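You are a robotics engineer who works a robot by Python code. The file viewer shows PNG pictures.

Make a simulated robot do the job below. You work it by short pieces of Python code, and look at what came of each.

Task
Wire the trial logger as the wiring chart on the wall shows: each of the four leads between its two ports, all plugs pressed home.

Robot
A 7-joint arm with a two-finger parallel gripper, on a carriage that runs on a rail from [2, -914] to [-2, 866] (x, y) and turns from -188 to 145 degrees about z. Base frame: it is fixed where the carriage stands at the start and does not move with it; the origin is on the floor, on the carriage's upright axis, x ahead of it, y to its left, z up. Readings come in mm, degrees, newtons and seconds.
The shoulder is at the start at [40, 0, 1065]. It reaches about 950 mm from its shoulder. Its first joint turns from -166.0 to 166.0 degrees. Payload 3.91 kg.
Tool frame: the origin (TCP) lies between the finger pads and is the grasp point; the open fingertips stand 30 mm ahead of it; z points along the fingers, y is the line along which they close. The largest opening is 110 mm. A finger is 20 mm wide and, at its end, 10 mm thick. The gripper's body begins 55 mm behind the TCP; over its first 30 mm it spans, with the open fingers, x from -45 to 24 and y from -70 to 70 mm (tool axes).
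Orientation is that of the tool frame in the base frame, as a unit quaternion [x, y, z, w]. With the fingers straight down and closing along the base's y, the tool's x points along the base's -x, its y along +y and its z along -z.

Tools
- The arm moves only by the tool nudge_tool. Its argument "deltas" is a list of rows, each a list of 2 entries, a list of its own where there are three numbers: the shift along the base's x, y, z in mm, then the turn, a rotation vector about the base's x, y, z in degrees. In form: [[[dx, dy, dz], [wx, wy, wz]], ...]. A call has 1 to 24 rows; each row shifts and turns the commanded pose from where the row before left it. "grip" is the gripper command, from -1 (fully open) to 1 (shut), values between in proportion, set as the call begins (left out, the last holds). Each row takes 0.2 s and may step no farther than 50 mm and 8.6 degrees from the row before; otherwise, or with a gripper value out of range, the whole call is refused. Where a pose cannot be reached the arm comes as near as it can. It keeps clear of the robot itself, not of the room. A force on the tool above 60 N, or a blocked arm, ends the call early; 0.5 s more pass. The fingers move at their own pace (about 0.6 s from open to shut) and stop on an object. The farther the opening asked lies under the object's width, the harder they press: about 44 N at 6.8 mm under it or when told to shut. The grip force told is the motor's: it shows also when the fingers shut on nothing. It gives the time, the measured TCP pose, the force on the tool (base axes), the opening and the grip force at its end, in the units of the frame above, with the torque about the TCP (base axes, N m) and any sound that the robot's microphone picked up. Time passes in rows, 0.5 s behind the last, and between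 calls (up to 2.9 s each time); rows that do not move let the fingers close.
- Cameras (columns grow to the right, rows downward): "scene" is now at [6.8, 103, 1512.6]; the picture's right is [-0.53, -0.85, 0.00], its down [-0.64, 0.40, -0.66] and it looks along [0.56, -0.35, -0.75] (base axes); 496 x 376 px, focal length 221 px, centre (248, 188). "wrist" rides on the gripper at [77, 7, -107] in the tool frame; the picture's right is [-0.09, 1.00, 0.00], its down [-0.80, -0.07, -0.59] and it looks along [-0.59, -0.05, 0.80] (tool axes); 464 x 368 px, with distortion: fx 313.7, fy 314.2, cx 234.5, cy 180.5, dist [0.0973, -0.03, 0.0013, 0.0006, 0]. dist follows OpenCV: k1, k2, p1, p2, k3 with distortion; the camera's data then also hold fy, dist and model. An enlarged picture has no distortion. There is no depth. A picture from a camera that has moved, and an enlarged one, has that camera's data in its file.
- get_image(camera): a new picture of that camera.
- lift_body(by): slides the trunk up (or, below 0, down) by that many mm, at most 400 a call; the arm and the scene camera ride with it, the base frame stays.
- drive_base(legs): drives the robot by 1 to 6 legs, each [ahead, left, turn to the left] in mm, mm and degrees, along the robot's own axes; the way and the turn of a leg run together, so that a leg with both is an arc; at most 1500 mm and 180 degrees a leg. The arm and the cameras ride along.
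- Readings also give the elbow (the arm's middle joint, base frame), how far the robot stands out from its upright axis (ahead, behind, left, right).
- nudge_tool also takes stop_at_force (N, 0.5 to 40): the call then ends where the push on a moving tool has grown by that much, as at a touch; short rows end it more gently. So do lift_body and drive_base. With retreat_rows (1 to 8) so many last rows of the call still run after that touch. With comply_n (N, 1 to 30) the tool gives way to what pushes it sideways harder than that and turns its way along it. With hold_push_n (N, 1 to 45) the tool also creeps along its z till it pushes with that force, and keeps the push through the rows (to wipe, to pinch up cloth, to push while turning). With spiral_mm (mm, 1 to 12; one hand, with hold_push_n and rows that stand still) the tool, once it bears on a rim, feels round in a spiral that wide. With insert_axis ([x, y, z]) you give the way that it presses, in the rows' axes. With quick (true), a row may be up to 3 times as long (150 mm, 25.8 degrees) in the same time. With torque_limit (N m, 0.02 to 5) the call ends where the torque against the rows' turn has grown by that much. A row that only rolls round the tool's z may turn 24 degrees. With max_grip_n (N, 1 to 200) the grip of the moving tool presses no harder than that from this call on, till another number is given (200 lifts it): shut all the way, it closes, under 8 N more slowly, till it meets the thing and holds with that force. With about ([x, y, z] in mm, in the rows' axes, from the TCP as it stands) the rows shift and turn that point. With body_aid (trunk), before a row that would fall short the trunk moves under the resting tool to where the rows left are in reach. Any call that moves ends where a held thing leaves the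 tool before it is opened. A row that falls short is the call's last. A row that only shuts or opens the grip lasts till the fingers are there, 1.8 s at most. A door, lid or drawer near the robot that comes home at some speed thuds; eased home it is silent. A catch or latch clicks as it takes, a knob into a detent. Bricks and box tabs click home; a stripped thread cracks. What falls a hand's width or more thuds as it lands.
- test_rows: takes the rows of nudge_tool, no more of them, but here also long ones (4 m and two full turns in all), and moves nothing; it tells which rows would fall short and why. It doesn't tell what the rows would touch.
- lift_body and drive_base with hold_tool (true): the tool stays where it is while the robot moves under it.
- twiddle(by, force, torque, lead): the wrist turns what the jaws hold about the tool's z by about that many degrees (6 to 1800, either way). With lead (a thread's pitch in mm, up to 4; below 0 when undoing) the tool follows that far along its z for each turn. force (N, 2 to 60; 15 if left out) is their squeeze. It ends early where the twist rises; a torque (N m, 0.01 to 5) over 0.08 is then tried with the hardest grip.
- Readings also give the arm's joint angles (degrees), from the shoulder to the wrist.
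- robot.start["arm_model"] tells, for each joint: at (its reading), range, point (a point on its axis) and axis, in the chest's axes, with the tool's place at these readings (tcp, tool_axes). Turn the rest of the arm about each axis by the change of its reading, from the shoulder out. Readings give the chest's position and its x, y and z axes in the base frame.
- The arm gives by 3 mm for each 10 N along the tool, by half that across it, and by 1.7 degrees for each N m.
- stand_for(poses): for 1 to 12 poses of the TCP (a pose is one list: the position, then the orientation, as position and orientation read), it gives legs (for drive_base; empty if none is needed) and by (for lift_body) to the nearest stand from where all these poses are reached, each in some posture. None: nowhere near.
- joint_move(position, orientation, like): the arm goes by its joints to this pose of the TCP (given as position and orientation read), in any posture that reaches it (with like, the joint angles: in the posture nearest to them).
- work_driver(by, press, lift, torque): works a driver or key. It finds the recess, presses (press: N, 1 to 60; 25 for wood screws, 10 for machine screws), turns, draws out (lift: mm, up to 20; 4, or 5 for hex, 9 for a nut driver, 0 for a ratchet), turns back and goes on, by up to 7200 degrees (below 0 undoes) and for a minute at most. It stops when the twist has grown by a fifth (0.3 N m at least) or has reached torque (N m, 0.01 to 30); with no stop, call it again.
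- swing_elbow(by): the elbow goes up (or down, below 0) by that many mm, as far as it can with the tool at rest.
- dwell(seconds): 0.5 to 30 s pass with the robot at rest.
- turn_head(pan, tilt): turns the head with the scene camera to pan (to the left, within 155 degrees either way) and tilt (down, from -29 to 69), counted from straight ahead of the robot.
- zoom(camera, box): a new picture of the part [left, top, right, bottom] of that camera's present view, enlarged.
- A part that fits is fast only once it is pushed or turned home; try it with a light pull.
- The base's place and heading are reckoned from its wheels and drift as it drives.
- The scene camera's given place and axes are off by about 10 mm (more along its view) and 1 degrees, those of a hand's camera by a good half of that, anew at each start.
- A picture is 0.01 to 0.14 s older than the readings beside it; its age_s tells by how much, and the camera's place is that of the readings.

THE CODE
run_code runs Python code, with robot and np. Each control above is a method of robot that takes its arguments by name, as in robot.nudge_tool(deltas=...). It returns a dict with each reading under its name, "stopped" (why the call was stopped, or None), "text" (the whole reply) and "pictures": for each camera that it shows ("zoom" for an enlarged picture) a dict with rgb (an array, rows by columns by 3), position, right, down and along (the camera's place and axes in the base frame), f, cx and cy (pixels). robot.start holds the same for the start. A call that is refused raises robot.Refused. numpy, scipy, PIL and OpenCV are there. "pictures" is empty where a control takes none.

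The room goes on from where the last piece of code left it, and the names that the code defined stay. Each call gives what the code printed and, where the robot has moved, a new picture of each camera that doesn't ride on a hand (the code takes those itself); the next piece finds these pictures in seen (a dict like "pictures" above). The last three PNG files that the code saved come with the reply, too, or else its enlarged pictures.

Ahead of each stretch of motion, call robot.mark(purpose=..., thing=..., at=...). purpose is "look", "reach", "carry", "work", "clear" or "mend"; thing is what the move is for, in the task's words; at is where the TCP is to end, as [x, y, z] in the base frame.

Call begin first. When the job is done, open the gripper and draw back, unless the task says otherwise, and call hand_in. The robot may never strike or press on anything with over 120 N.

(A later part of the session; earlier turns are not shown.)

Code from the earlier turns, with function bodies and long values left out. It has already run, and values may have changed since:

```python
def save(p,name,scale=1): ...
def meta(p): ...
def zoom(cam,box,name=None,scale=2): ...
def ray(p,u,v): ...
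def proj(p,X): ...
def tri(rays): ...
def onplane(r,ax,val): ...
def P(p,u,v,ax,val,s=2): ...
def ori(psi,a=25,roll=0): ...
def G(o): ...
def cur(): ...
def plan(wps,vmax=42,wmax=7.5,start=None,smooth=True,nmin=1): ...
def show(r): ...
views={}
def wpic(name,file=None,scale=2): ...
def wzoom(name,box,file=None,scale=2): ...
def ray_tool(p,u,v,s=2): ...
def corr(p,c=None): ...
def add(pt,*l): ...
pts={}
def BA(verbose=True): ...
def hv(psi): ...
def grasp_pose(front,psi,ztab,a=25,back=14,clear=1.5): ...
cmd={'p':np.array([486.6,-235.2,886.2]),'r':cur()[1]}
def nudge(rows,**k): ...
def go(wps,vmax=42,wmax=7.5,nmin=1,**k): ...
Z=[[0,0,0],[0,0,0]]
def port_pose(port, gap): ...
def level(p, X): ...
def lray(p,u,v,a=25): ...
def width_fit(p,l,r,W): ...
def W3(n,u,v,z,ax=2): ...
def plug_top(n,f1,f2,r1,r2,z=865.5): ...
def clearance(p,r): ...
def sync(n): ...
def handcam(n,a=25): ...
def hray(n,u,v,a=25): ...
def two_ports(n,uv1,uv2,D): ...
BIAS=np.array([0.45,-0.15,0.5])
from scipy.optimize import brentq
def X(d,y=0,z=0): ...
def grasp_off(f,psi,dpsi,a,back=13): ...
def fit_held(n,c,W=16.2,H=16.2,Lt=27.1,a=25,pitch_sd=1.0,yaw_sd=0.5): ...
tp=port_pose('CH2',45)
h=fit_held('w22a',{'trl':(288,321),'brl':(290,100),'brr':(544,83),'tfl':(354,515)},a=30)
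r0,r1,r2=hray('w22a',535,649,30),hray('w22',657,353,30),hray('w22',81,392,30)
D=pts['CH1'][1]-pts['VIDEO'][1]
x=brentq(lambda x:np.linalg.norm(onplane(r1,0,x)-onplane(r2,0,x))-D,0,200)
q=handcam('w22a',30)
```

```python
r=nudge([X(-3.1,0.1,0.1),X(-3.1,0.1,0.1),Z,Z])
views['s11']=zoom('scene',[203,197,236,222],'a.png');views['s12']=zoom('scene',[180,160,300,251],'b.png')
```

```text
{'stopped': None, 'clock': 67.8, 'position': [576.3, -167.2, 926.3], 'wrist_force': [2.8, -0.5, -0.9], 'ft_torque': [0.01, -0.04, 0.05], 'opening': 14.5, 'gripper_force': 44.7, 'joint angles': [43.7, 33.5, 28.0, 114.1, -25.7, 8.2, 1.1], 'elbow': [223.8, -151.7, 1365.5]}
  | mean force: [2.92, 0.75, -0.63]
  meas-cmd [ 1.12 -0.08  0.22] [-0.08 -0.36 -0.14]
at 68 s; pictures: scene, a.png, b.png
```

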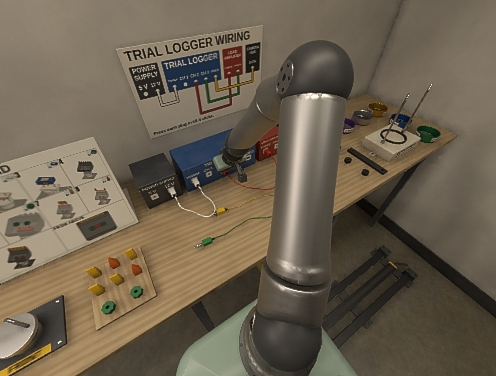

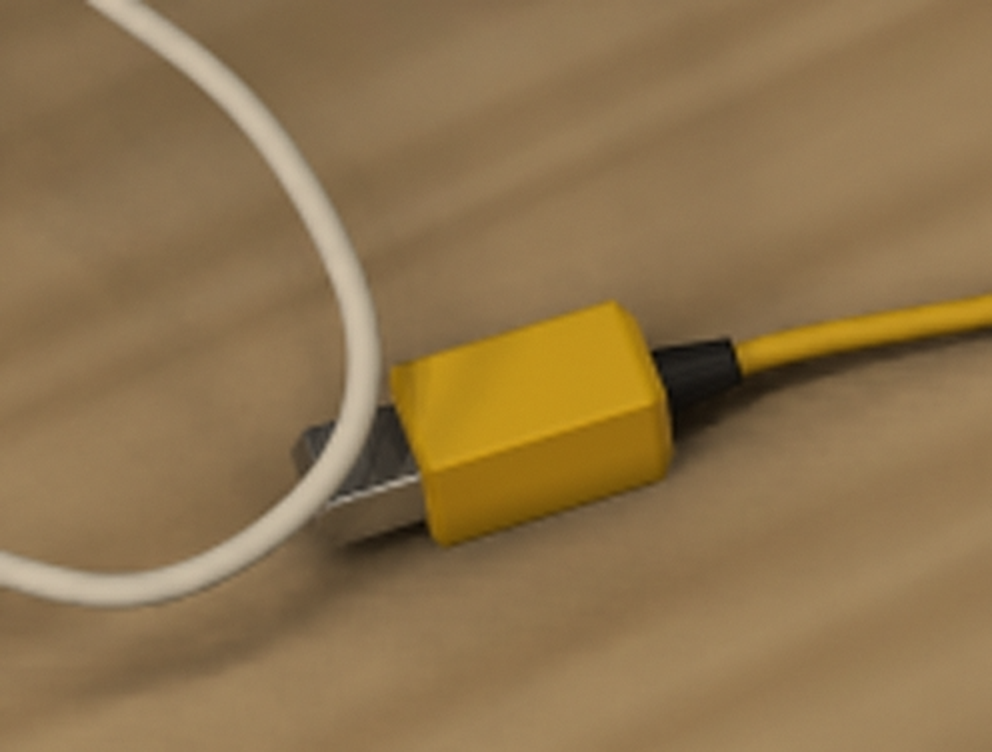

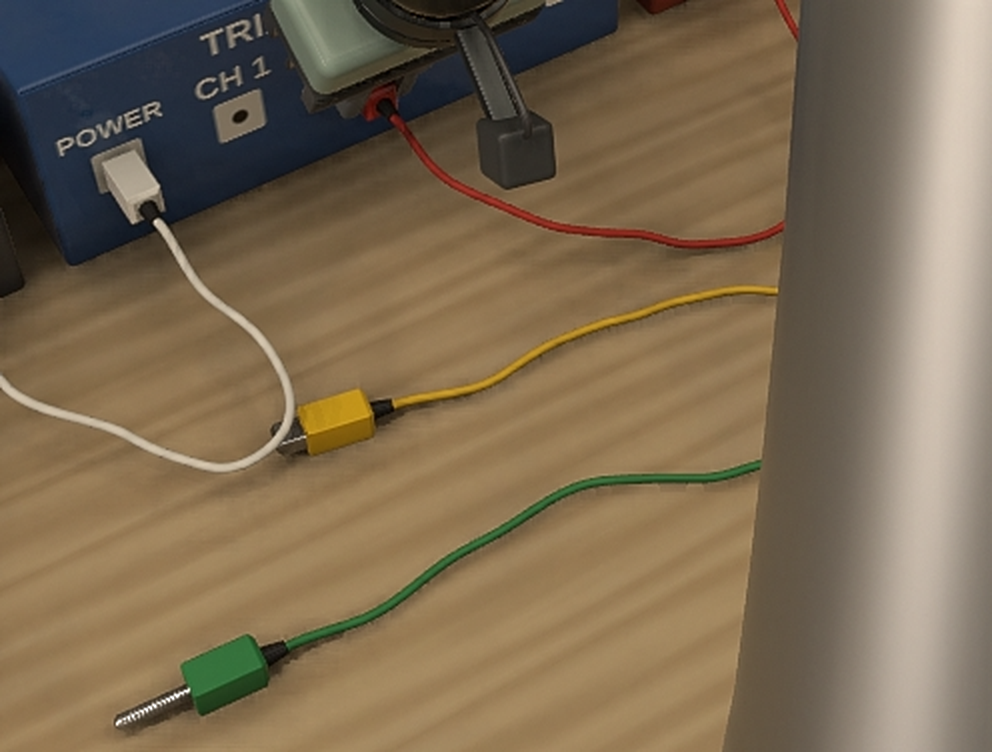

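```python
f,psi=plug_top('s11',(390,367),(428,473),(614,301),(652,407))
gp,gr=grasp_pose(f,psi,850,back=15);print(gp)
pre=gp-14*hv(psi)+[0,0,38]
wps=[([556,-167,957],ori(0,30)),([475,-135,955],ori(58,26)),(pre,gr)]
rows=plan(wps,38,7.5,start=(cmd['p'],cmd['r']));print(len(rows),robot.test_rows(deltas=rows)['text'])
robot.mark(purpose='clear',thing='red lead, plug in CH 2',at=[556,-167,957])
r=nudge([Z],grip=G(38))
robot.mark(purpose='reach',thing='yellow lead, left plug',at=gp.tolist())
r=go(wps,vmax=38)
wpic('w24','a.png');wzoom('w24a',[140,40,280,153],'b.png');
```

```text
front [457.47 -62.24 865.5 ] psi 78.1 len 27.3 widths 16.4 16.6
[451.74 -89.32 882.92]
13 every row is in reach
{'stopped': None, 'clock': 68.4, 'position': [574.8, -166.7, 925.8], 'wrist_force': [0.5, -0.5, 0.0], 'ft_torque': [-0.02, 0.01, -0.01], 'opening': 37.9, 'gripper_force': 0.0, 'joint angles': [43.9, 33.4, 28.1, 114.3, -25.7, 8.1, 1.0], 'elbow': [225.4, -151.4, 1363.7]}
  | mean force: [1.34, 0.47, -0.65]
  meas-cmd [-0.38  0.42 -0.28] [-0.08 -0.36 -0.14]
{'stopped': None, 'clock': 71.5, 'position': [448.6, -103.2, 922.4], 'wrist_force': [-0.4, 0.6, -0.9], 'ft_torque': [0.01, 0.0, 0.0], 'opening': 37.9, 'gripper_force': 0.0, 'joint angles': [79.9, 55.0, 72.3, 120.3, -37.8, 46.0, -66.9], 'elbow': [131.9, -306.6, 1275.9]}
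  meas-cmd [-0.24 -0.19  1.48] [ 0.17 -0.32  0.15]
at 71 s; pictures: scene, a.png, b.png
```

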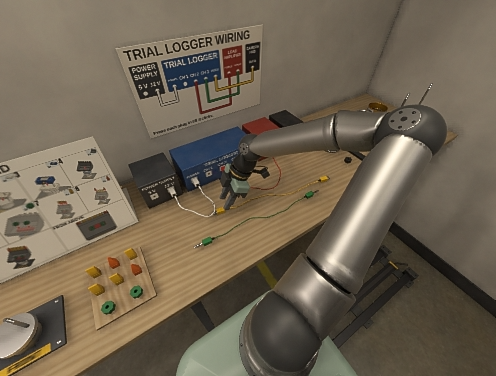

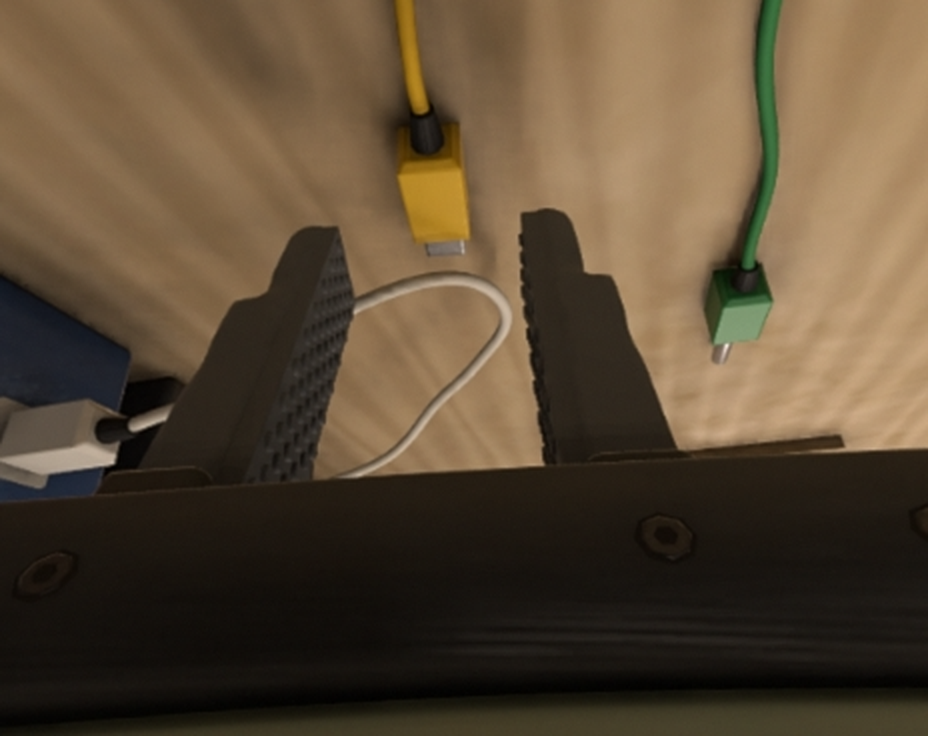

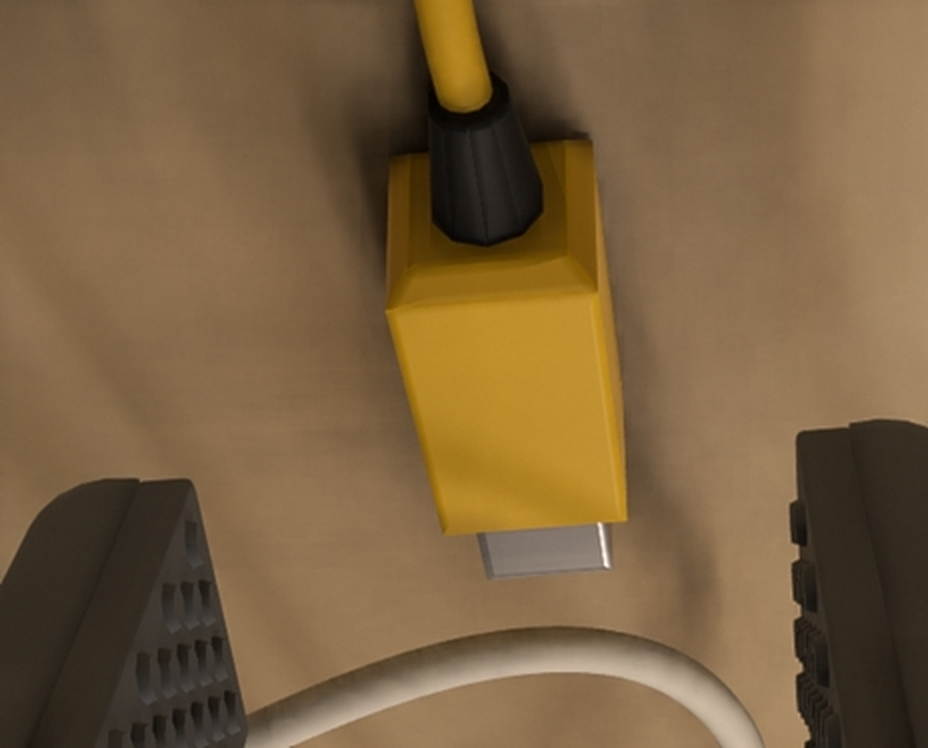

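```python
h=fit_held('w24a',{'trl':(386,310),'trr':(598,292),'brl':(390,156),'brr':(592,139),'tfl':(442,534),'tfr':(627,520)},yaw_sd=20)
old=cmd['p'].copy();sync('w24a')
f,psi=plug_top('w24a',(442,534),(627,520),(386,310),(598,292),865.3)
cw=[(250,730),(330,700),(400,673),(480,655),(560,649),(640,663),(700,695)]
cs=[(290,175),(330,245),(356,320),(360,400),(340,460),(300,515),(250,555),(190,582)]
for a in cw:
    best=min((tri([ray(corr(views['w24a']),a[0]/2,a[1]/2),ray(corr(views['s11']),*(np.array(cs[i])*(1-t)+np.array(cs[i+1])*t)/2)]) for i in range(len(cs)-1) for t in np.linspace(0,1,8)),key=lambda z:z[1][0])
    d=best[0]-f;print(best[0],round(best[1][0],1),'ahead',round(d@hv(psi),1),'left',round(d@hv(psi+90),1))
```

```text
w24a top-front-edge axis point [ 42.62  -1.53 -64.25] rot [0.11 0.37 0.21] rms 0.43
tcp read [ 448.6 -103.2  922.4] from picture [ 447.74 -101.11  922.15] cmd [ 448.84 -103.01  920.92]
front [459.29 -59.13 865.3 ] psi 78.3 len 27.3 widths 16.3 16.3
[483.92 -62.32 883.29] 0.0 ahead 1.9 left -24.8
[476.65 -62.21 881.72] 0.0 ahead 0.5 left -17.6
[470.77 -61.7  880.19] 0.3 ahead -0.2 left -11.8
[463.89 -60.35 878.81] 0.1 ahead -0.3 left -4.8
[457.6  -57.24 877.39] 0.1 ahead 1.5 left 2.0
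[451.62 -53.33 877.64] 0.1 ahead 4.1 left 8.7
[447.17 -50.32 880.03] 0.1 ahead 6.2 left 13.6
at 71 s; pictures: none, as the robot has not moved
```

```python
def descend(h,psi_hand,fwd=27.3,down=25.4,a=25,behind=2,close=True):
    d=(h[0]-fwd)*hv(psi_hand)+(h[1]+0.3)*hv(psi_hand+90)+[0,0,h[2]+down]
    gp=cmd['p']+d;gr=ori(psi_hand+h[5],a);print('target',gp)
    r=go([(gp+[0,0,16]-behind*hv(psi_hand),gr),(gp,gr)],vmax=12,stop_at_force=5)
    if not r['stopped'] and close: r=nudge([Z],grip=1)
    return r
r=descend(h,78.1,behind=9)
wpic('w25','a.png');wzoom('w25a',[150,85,290,198],'b.png');
```

```text
target [452.53 -87.42 883.43]
{'stopped': None, 'clock': 73.6, 'position': [453.1, -88.4, 881.6], 'wrist_force': [0.0, 0.3, -0.1], 'ft_torque': [0.01, 0.03, 0.0], 'opening': 37.9, 'gripper_force': 0.1, 'joint angles': [74.8, 57.7, 66.8, 120.6, -41.9, 41.5, -63.8], 'elbow': [160.2, -307.0, 1258.3]}
  meas-cmd [ 0.57 -0.98 -1.83] [ 0.23  0.23 -0.31]
{'stopped': None, 'clock': 74.2, 'position': [453.2, -88.2, 881.8], 'wrist_force': [-0.4, 0.2, -0.3], 'ft_torque': [0.04, 0.01, 0.0], 'opening': 14.8, 'gripper_force': 44.7, 'joint angles': [74.8, 57.7, 66.8, 120.6, -41.9, 41.5, -63.8], 'elbow': [160.2, -307.0, 1258.3]}
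  | mean force: [-0.22, -0.02, 0.26]
  meas-cmd [ 0.67 -0.78 -1.63] [ 0.23  0.23 -0.31]
at 74 s; pictures: scene, a.png, b.png
```

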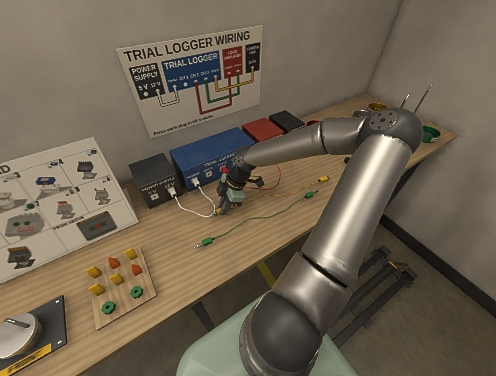

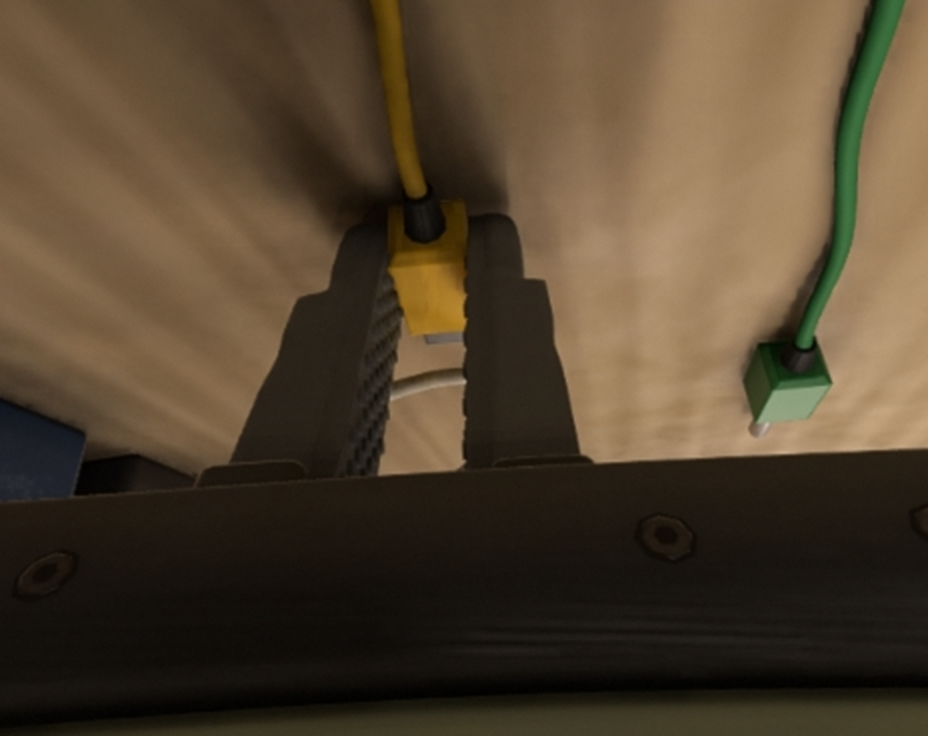

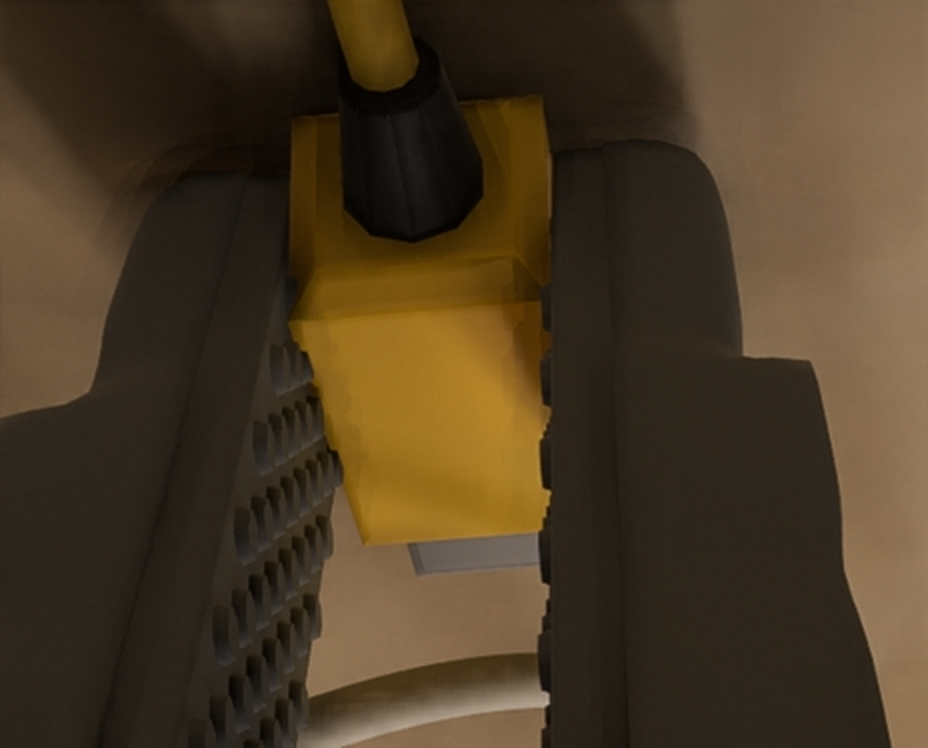

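```python
h=fit_held('w25a',{'trl':(288,322),'brl':(292,117),'brr':(543,96),'tfl':(365,546)})
hold={'fwd':h[0]+BIAS[0],'down':-(h[2]+BIAS[2])}
sync('w25a')
robot.mark(purpose='carry',thing='yellow lead, left plug to VIDEO',at=port_pose('VIDEO',0).tolist())
tp=port_pose('VIDEO',27)
r=go([(cmd['p']-26*hv(78)+[0,0,7],ori(78)),([450,-150,932],ori(64)),([495,-265,942],ori(14)),([530,-288,932],ori(2)),(tp,ori(0))],vmax=28)
wpic('w26','a.png');wzoom('w26a',[150,85,290,198],'b.png');views['s13']=zoom('scene',[180,140,340,261],'c.png')
```

```text
w25a top-front-edge axis point [ 28.14   0.03 -24.8 ] rot [-0.31  0.03  0.7 ] rms 0.8
tcp read [453.2 -88.2 881.8] from picture [453.35 -87.66 882.38] cmd [452.53 -87.42 883.43]
{'stopped': None, 'clock': 77.4, 'position': [549.3, -289.3, 926.4], 'wrist_force': [0.3, -0.5, -0.3], 'ft_torque': [0.02, 0.03, -0.04], 'opening': 14.8, 'gripper_force': 44.1, 'joint angles': [64.5, 41.6, 40.5, 104.2, -29.4, 23.0, -11.4], 'elbow': [179.0, -235.6, 1332.1]}
  meas-cmd [ 0.14 -0.31  0.1 ] [-0.2   0.04 -0.16]
at 77 s; pictures: scene, a.png, b.png, c.png
```

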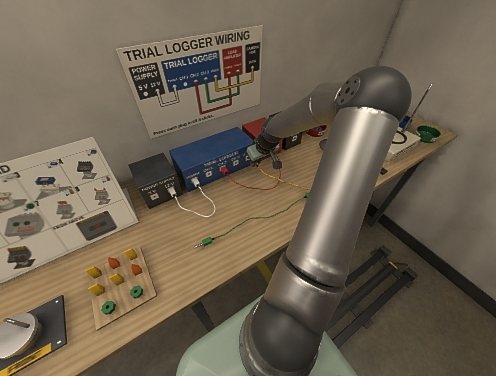

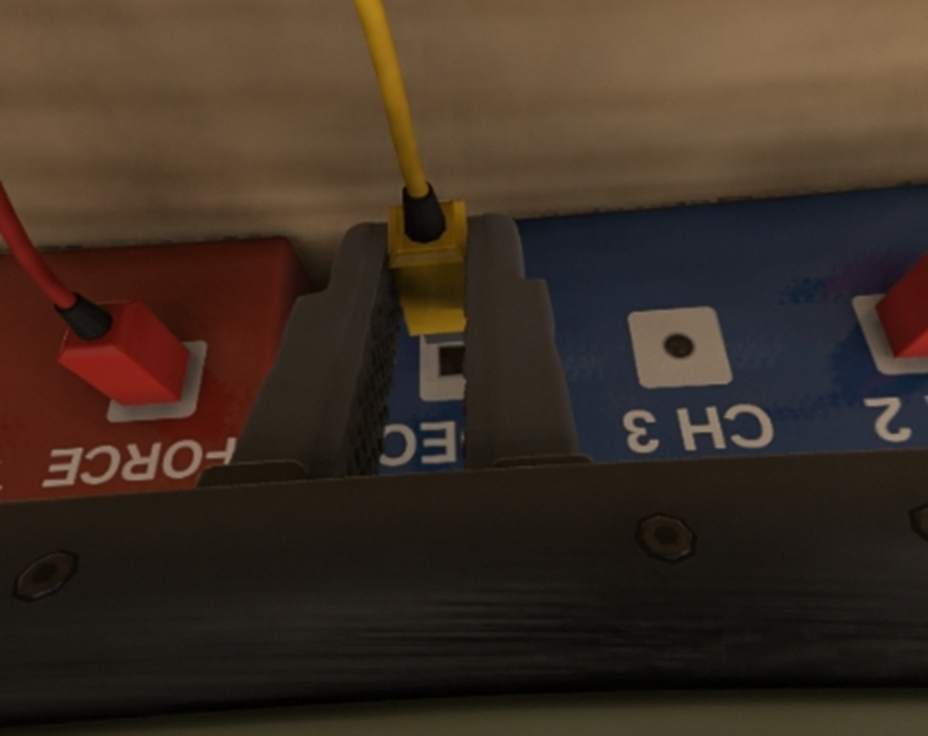

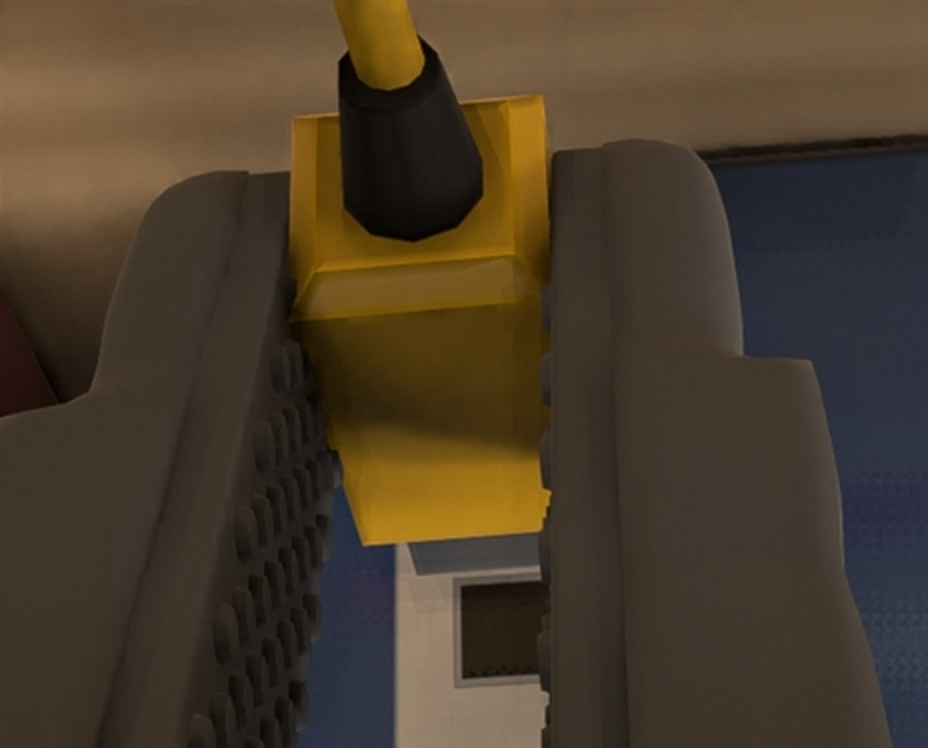

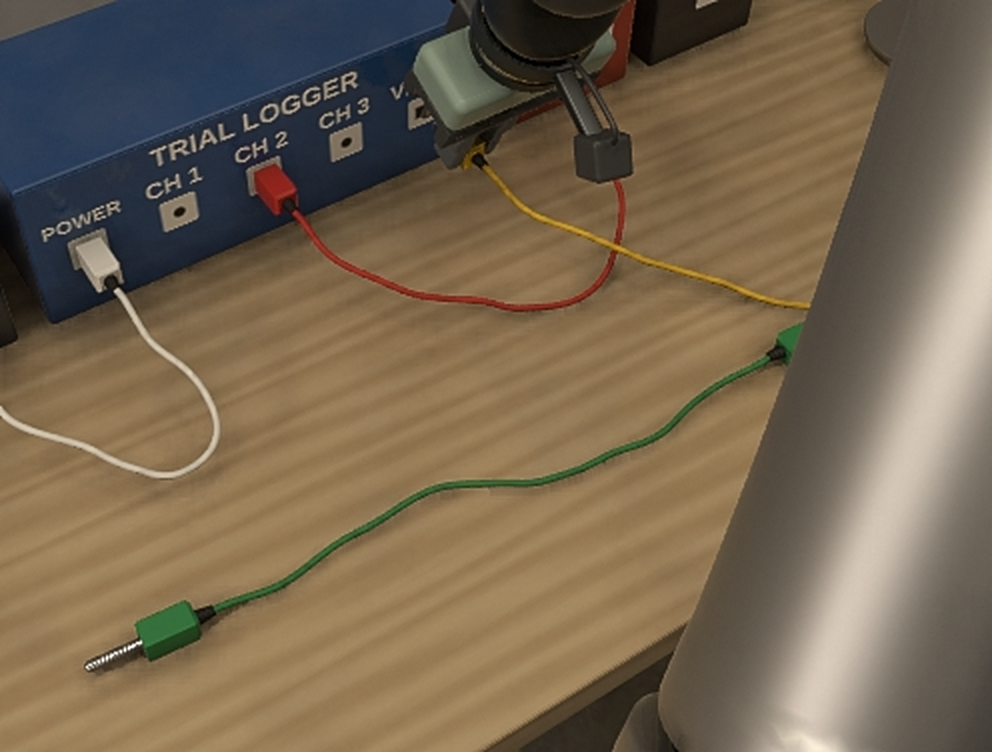

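```python
sync('w26a')
h=fit_held('w26a',{'trl':(289,321),'brl':(292,117),'brr':(543,95),'tfl':(364,546)})
# slot size from an earlier full view
print('slot',[onplane(hray('w18',*uv),0,26.9) for uv in [(782,258),(841,254),(851,287),(791,290)]])
r1=hray('w26',678,346);ra,rb=hray('w26a',461,585),hray('w26a',462,679)
for x in (55,56,57,58): print(x,onplane(r1,0,x),onplane(ra,0,x),onplane(rb,0,x))
print('expected',605.5-cmd['p'][0],'plug',h[:3]+BIAS)
for dz in (3.5,4,4.5): print('blade corner',onplane(hray('w26a',416,575),2,h[2]+BIAS[2]+dz), 'table view',onplane(hray('w24a',488,579),2,-64.25+.5+dz),onplane(hray('w24a',613,570),2,-64.25+.5+dz))
zoom('scene',[270,130,400,228],'a.png');wzoom('w26b',[290,130,400,219],'b.png');
```

```text
tcp read [ 549.3 -289.3  926.4] from picture [ 548.85 -289.65  926.78] cmd [ 549.16 -288.99  926.3 ]
w26a top-front-edge axis point [ 28.16  -0.04 -24.82] rot [-0.53 -0.1   0.49] rms 0.64
slot [array([ 26.9 ,  80.7 , -29.96]), array([ 26.9 ,  93.56, -29.72]), array([ 26.9 ,  92.99, -20.49]), array([ 26.9 ,  80.37, -20.9 ])]
55 [ 55.    61.8  -23.42] [ 55.    -4.02 -28.05] [ 55.    -4.05 -19.  ]
56 [ 56.    62.12 -23.95] [ 56.    -4.13 -28.62] [ 56.    -4.16 -19.51]
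57 [ 57.    62.43 -24.49] [ 57.    -4.24 -29.19] [ 57.    -4.27 -20.02]
58 [ 58.    62.74 -25.03] [ 58.    -4.35 -29.76] [ 58.    -4.38 -20.53]
expected 56.42637022047825 plug [ 28.61  -0.19 -24.32]
blade corner [ 40.18  -5.89 -20.82] table view [ 54.77  -7.21 -60.25] [ 54.84   4.46 -60.25]
blade corner [ 39.31  -5.77 -20.32] table view [ 54.12  -7.13 -59.75] [ 54.19   4.5  -59.75]
blade corner [ 38.45  -5.65 -19.82] table view [ 53.48  -7.04 -59.25] [ 53.55   4.54 -59.25]
at 77 s; pictures: a.png, b.png
```

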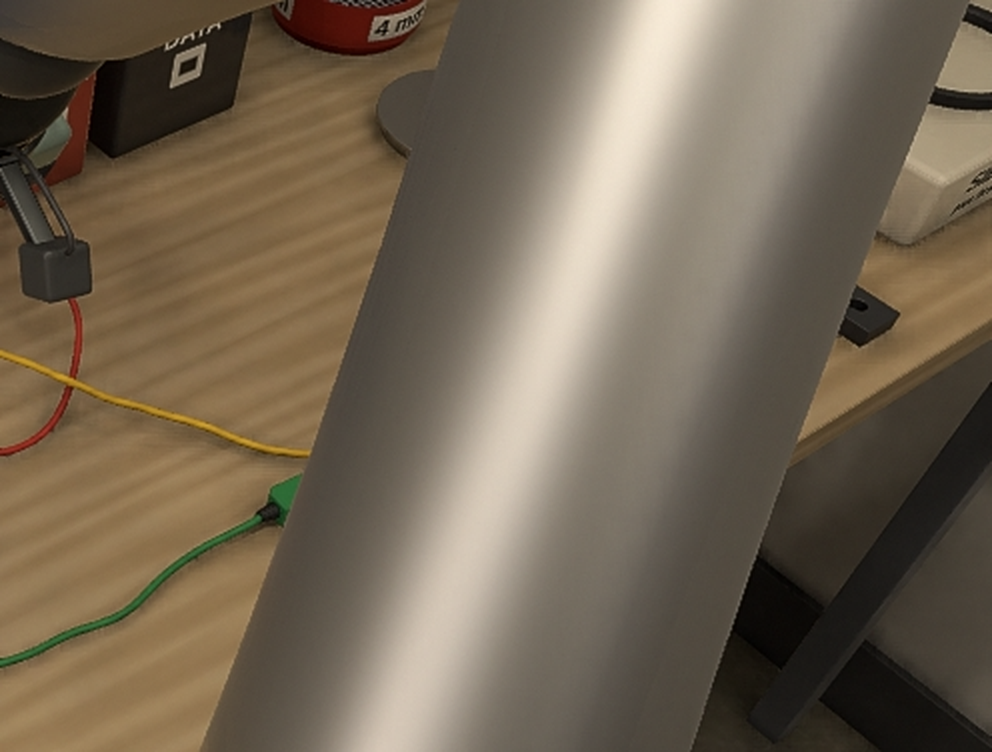

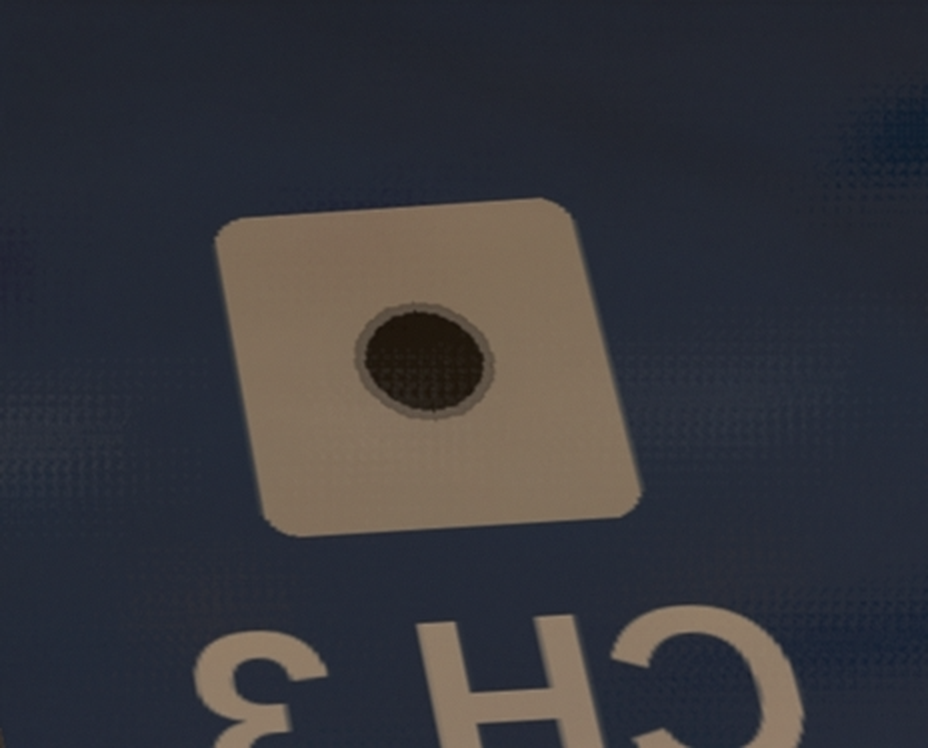

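```python
robot.mark(purpose='work',thing='yellow lead, plug into VIDEO',at=port_pose('VIDEO',0).tolist())
r=nudge([X(4,1.15,-0.05),X(4,1.15,0),X(4)]+[X(2)]*8+[X(1.5)]*4,stop_at_force=20)
wpic('w27','a.png');
```

```text
{'stopped': None, 'clock': 80.7, 'position': [577.6, -288.1, 927.1], 'wrist_force': [-14.5, 2.1, 3.3], 'ft_torque': [0.02, 0.2, 0.06], 'opening': 14.5, 'gripper_force': 43.5, 'joint angles': [61.1, 44.5, 40.5, 98.6, -31.4, 26.7, -8.8], 'elbow': [200.0, -240.2, 1318.0]}
  | heard: snap
  meas-cmd [-5.47 -0.93  0.56] [0.09 0.83 0.14]
at 81 s; pictures: scene, a.png
```

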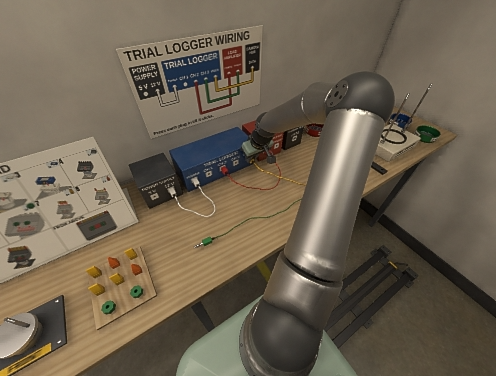

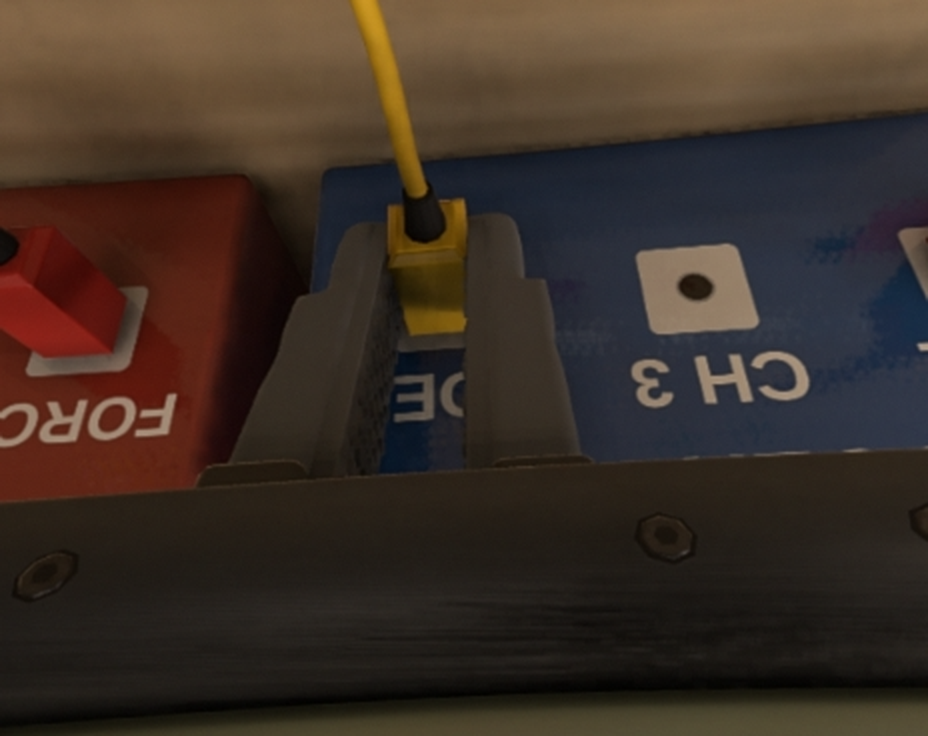

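```python
r=nudge([X(-3.4,0.1,0.1),X(-3.4,0.1,0.1),Z,Z])
if r['wrist_force'][0]>2:
    robot.mark(purpose='clear',thing='yellow lead, plug in VIDEO',at=[560,-288,958])
    r=nudge([Z],grip=G(40))
    robot.mark(purpose='reach',thing='yellow lead, right plug',at=[350,-530,883])
    r=go([([560,-288,960],ori(0)),([460,-380,980],ori(-50)),([365,-500,965],ori(-105))])
    wpic('w28','a.png')
```

```text
{'stopped': None, 'clock': 81.6, 'position': [577.3, -288.0, 926.7], 'wrist_force': [2.8, 0.1, -2.3], 'ft_torque': [0.03, -0.01, -0.01], 'opening': 14.5, 'gripper_force': 43.9, 'joint angles': [61.4, 44.1, 40.4, 99.4, -31.4, 25.3, -8.8], 'elbow': [198.7, -240.7, 1319.6]}
  | mean force: [0.77, -0.35, -0.97]
  meas-cmd [ 1.03 -1.03 -0.04] [-0.02 -0.11  0.11]
{'stopped': None, 'clock': 82.2, 'position': [577.0, -287.7, 925.8], 'wrist_force': [-0.5, -0.3, -0.2], 'ft_torque': [0.0, -0.02, 0.03], 'opening': 39.8, 'gripper_force': 0.1, 'joint angles': [61.5, 44.0, 40.4, 99.7, -31.4, 25.2, -8.7], 'elbow': [196.8, -237.8, 1319.3]}
  | mean force: [1.4, -0.63, -0.57]
  meas-cmd [ 0.73 -0.73 -0.94] [-0.02 -0.11  0.11]
{'stopped': None, 'clock': 86.1, 'position': [365.8, -501.6, 964.7], 'wrist_force': [-0.4, -0.2, 0.4], 'ft_torque': [-0.03, 0.01, 0.0], 'opening': 39.8, 'gripper_force': 0.1, 'joint angles': [42.7, 34.9, -10.4, 96.6, -23.6, 36.3, 71.9], 'elbow': [216.2, -170.5, 1357.7]}
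  meas-cmd [ 0.8 -1.6 -0.3] [ 0.26 -0.31  0.25]
at 86 s; pictures: scene, a.png
```

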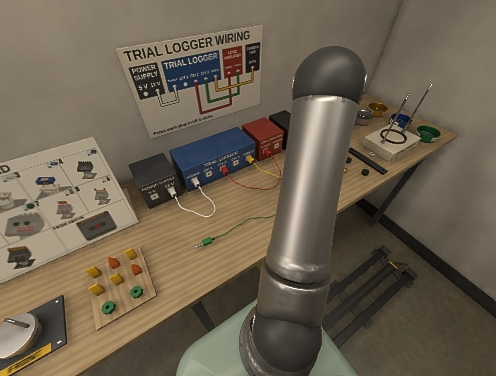

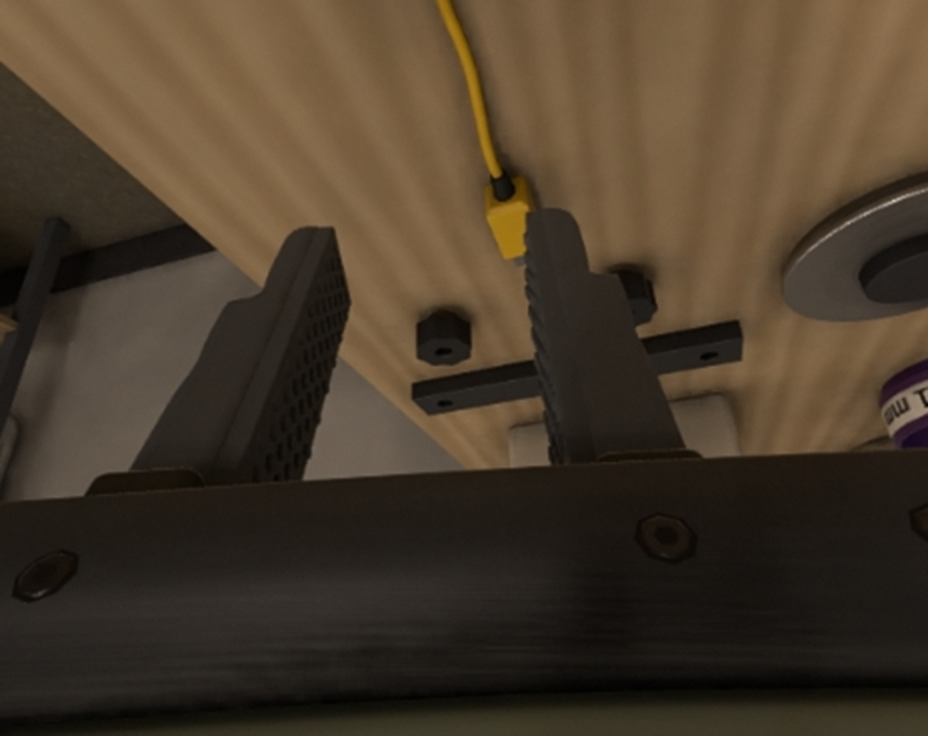

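```python
wzoom('w28a',[215,70,305,143],'a.png');
```

```text
at 86 s; pictures: a.png
```

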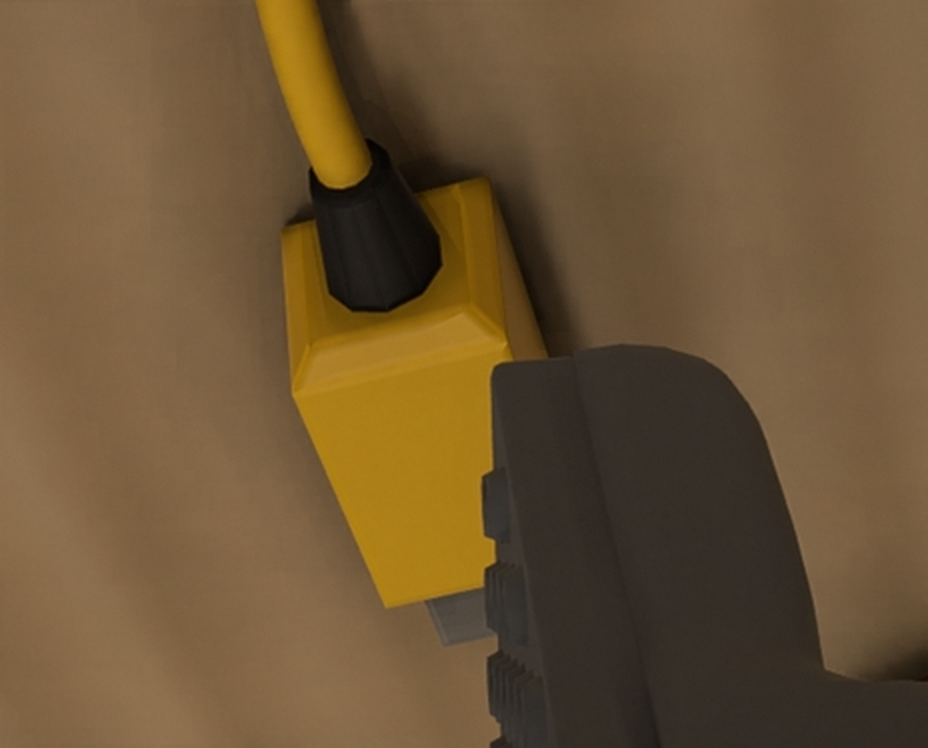

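```python
h=fit_held('w28a',{'trl':(291,394),'trr':(507,345),'brl':(282,228),'brr':(490,178),'tfl':(385,609)},yaw_sd=20)
sync('w28a')
ph=-105;psi=ph+h[5];f=cmd['p']+h[0]*hv(ph)+h[1]*hv(ph+90)+[0,0,h[2]];print(f,psi)
print('knobs',W3('w28',444,335,858),W3('w28',630,295,858))
gp,gr=grasp_pose(f,psi,850,back=14.5);pre=gp-8*hv(psi)+[0,0,30];print(gp)
robot.mark(purpose='reach',thing='yellow lead, right plug',at=gp.tolist())
r=go([(pre,gr)],vmax=28)
wpic('w29','a.png');wzoom('w29a',[140,50,280,163],'b.png');
```

```text
w28a top-front-edge axis point [ 109.     25.32 -107.39] rot [ 0.28 -0.15 13.09] rms 0.55
tcp read [ 365.8 -501.6  964.7] from picture [ 365.68 -501.62  964.16] cmd [ 365. -500.  965.]
[ 361.99 -613.45  857.04] -91.91395131007951
knobs [ 306.03 -668.81  858.  ] [ 400.4  -669.36  858.  ]
[ 362.89 -586.29  882.92]
{'stopped': None, 'clock': 87.4, 'position': [364.1, -578.0, 911.7], 'wrist_force': [0.3, -0.2, -0.2], 'ft_torque': [0.01, -0.01, 0.04], 'opening': 39.8, 'gripper_force': 0.1, 'joint angles': [53.7, 45.0, -3.7, 86.7, -25.0, 30.0, 56.0], 'elbow': [213.9, -239.1, 1308.3]}
  meas-cmd [ 0.94  0.29 -1.22] [-0.34  0.2  -0.21]
at 87 s; pictures: scene, a.png, b.png
```

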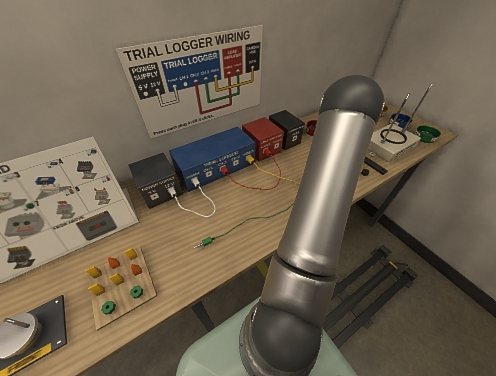

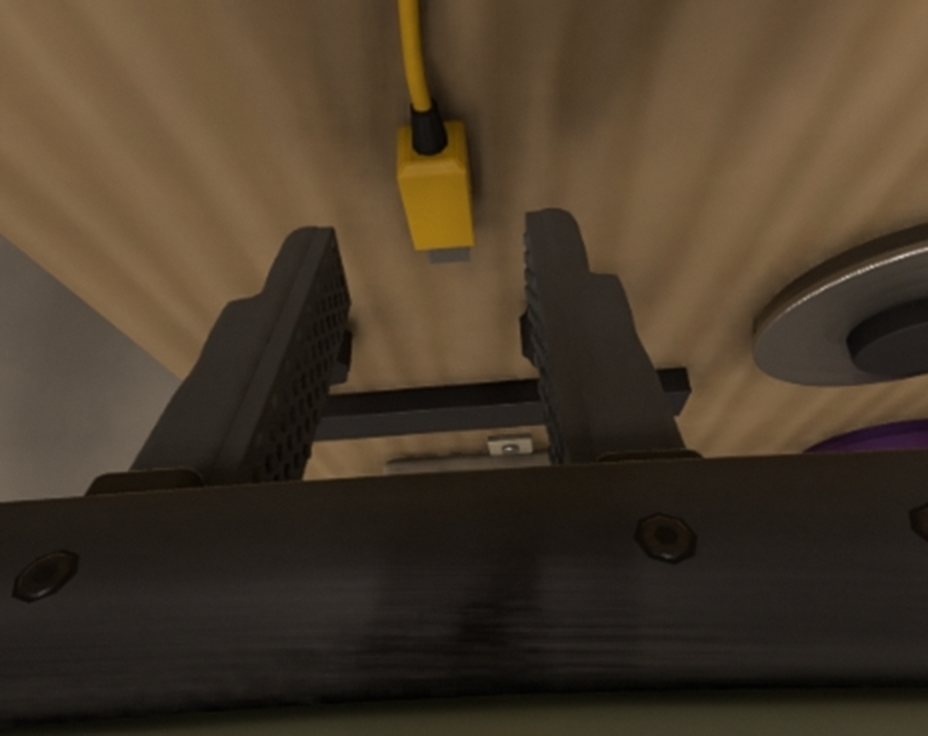

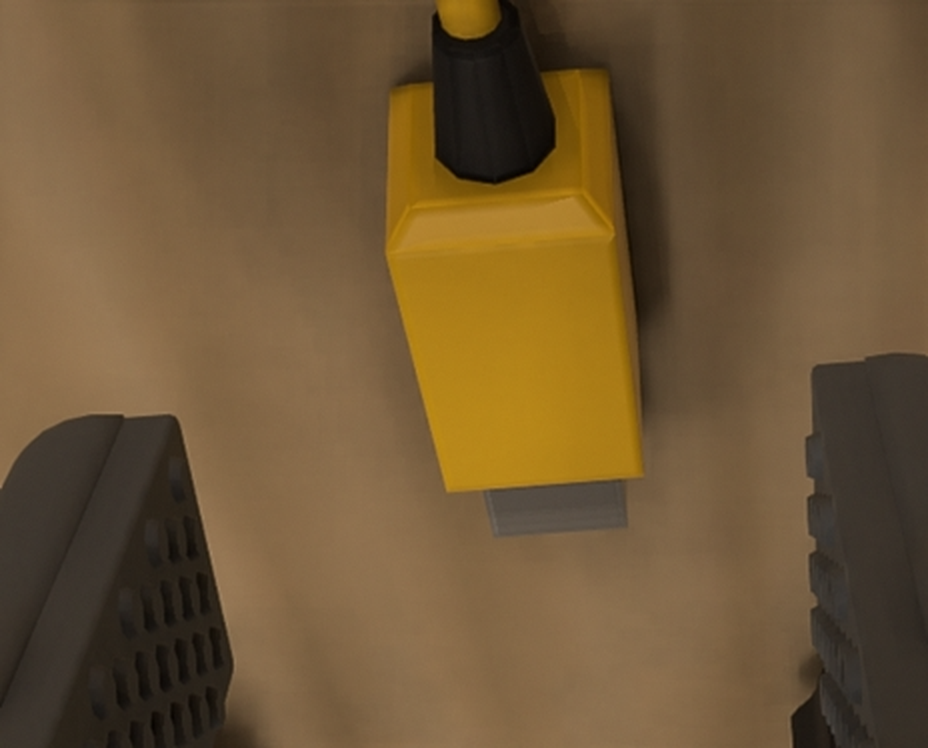

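```python
h=fit_held('w29a',{'trl':(387,254),'trr':(615,236),'brl':(391,89),'brr':(608,68),'tfl':(447,492),'tfr':(644,477)},yaw_sd=20)
sync('w29a')
r=descend(h,psi,down=25.6)
wpic('w30','a.png');wzoom('w30a',[150,85,290,198],'b.png');
```

```text
w29a top-front-edge axis point [ 34.36   0.2  -55.19] rot [0.12 0.53 0.31] rms 0.76
tcp read [ 364.1 -578.   911.7] from picture [ 363.39 -579.47  913.46] cmd [ 363.16 -578.29  912.92]
target [ 364.01 -585.81  882.99]
{'stopped': None, 'clock': 89.0, 'position': [361.5, -583.9, 885.1], 'wrist_force': [0.1, 0.0, 0.0], 'ft_torque': [0.01, -0.02, 0.06], 'opening': 39.8, 'gripper_force': 0.1, 'joint angles': [54.4, 48.2, -3.9, 85.8, -24.8, 27.6, 55.4], 'elbow': [216.4, -252.1, 1291.3]}
  meas-cmd [-2.51  1.91  2.11] [ 0.09 -0.1   0.05]
{'stopped': None, 'clock': 89.6, 'position': [362.5, -583.9, 883.7], 'wrist_force': [0.6, 0.4, 0.9], 'ft_torque': [0.0, 0.0, 0.02], 'opening': 14.6, 'gripper_force': 44.3, 'joint angles': [54.4, 48.2, -3.8, 85.6, -24.8, 27.7, 55.4], 'elbow': [218.9, -250.9, 1291.7]}
  | mean force: [0.06, 0.17, 0.45]
  meas-cmd [-1.51  1.91  0.71] [ 0.07  0.04 -0.06]
at 90 s; pictures: scene, a.png, b.png
```

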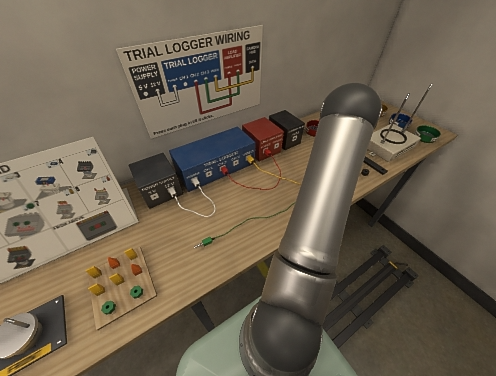

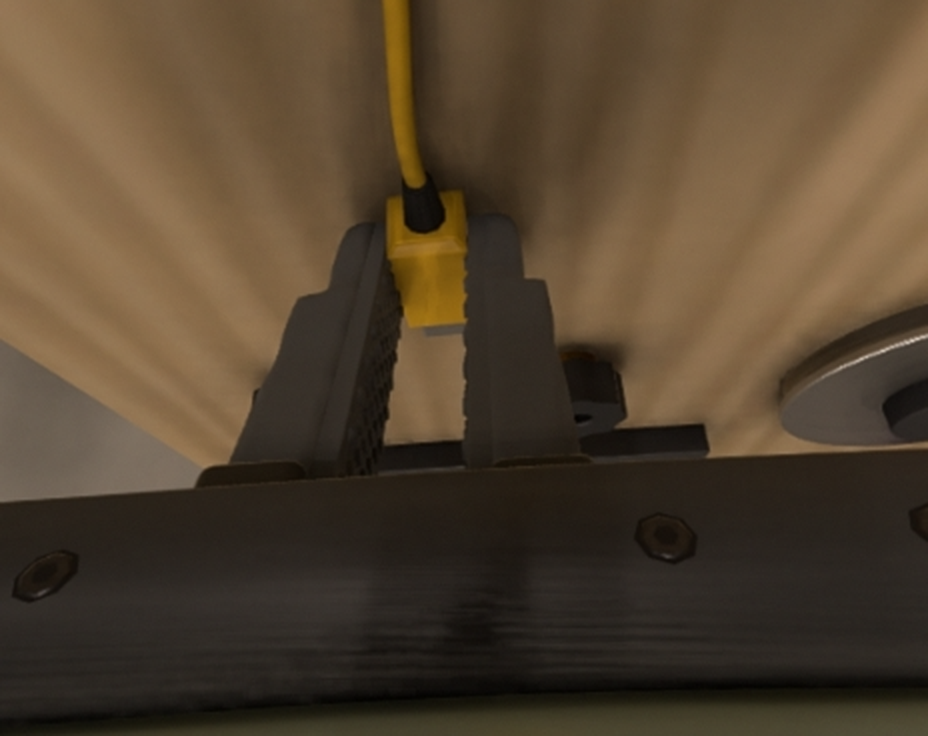

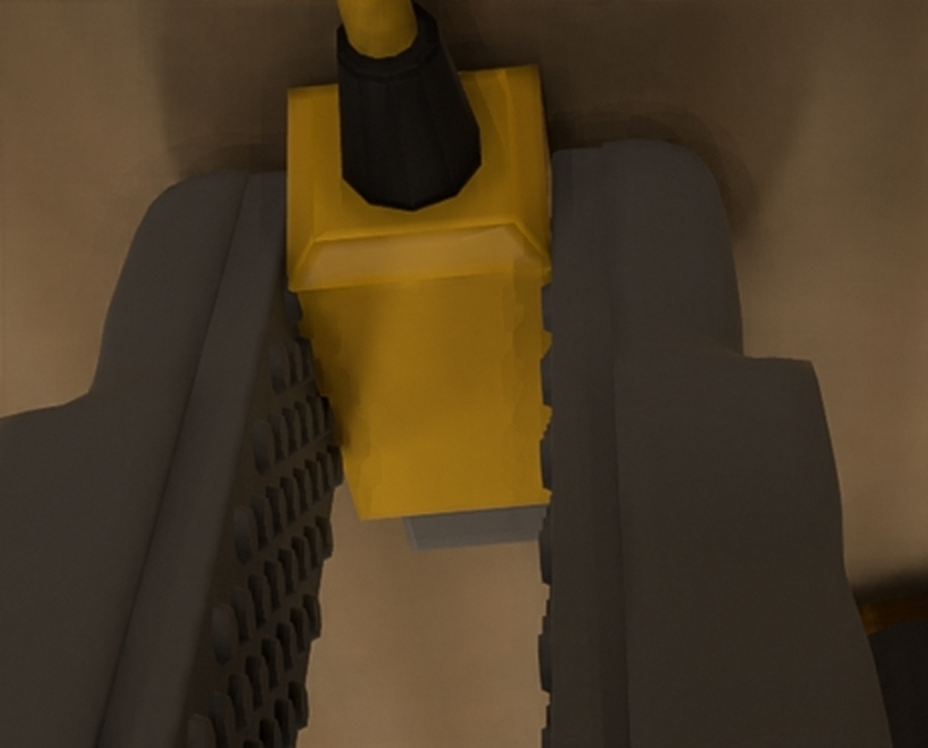

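```python
h=fit_held('w30a',{'trl':(286,290),'trr':(551,269),'brl':(288,88),'brr':(539,65),'tfl':(360,521)})
hold={'fwd':h[0]+BIAS[0],'down':-(h[2]+BIAS[2])}
sync('w30a')
tp=port_pose('DATA',32)
wps=[(cmd['p']+[6,8,40],ori(-86)),([450,-552,940],ori(-40)),([520,-540,932],ori(-4)),(tp,ori(0))]
t=robot.test_rows(deltas=plan(wps+[(port_pose('DATA',-8),ori(0))],start=(cmd['p'],cmd['r'])))['text'];print(t)
if t.startswith('every'):
    robot.mark(purpose='carry',thing='yellow lead, right plug to DATA',at=port_pose('DATA',0).tolist())
    r=go(wps,vmax=35)
    wpic('w31','a.png');wzoom('w31a',[150,85,290,198],'b.png');views['s14']=zoom('scene',[180,130,340,251],'c.png')
```

```text
w30a top-front-edge axis point [ 27.02  -0.19 -26.29] rot [-0.66  0.03  0.3 ] rms 0.81
tcp read [ 362.5 -583.9  883.7] from picture [ 361.27 -586.3   884.  ] cmd [ 364.01 -585.81  882.99]
every row is in reach
{'stopped': None, 'clock': 93.0, 'position': [546.0, -538.8, 926.7], 'wrist_force': [0.4, 0.6, -0.2], 'ft_torque': [-0.05, 0.02, -0.01], 'opening': 14.9, 'gripper_force': 43.7, 'joint angles': [72.4, 66.1, 47.4, 57.5, -28.1, 52.0, -39.7], 'elbow': [175.6, -332.2, 1195.7]}
  meas-cmd [ 0.74  0.3  -0.99] [0.34 0.04 0.07]
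at 93 s; pictures: scene, a.png, b.png, c.png
```

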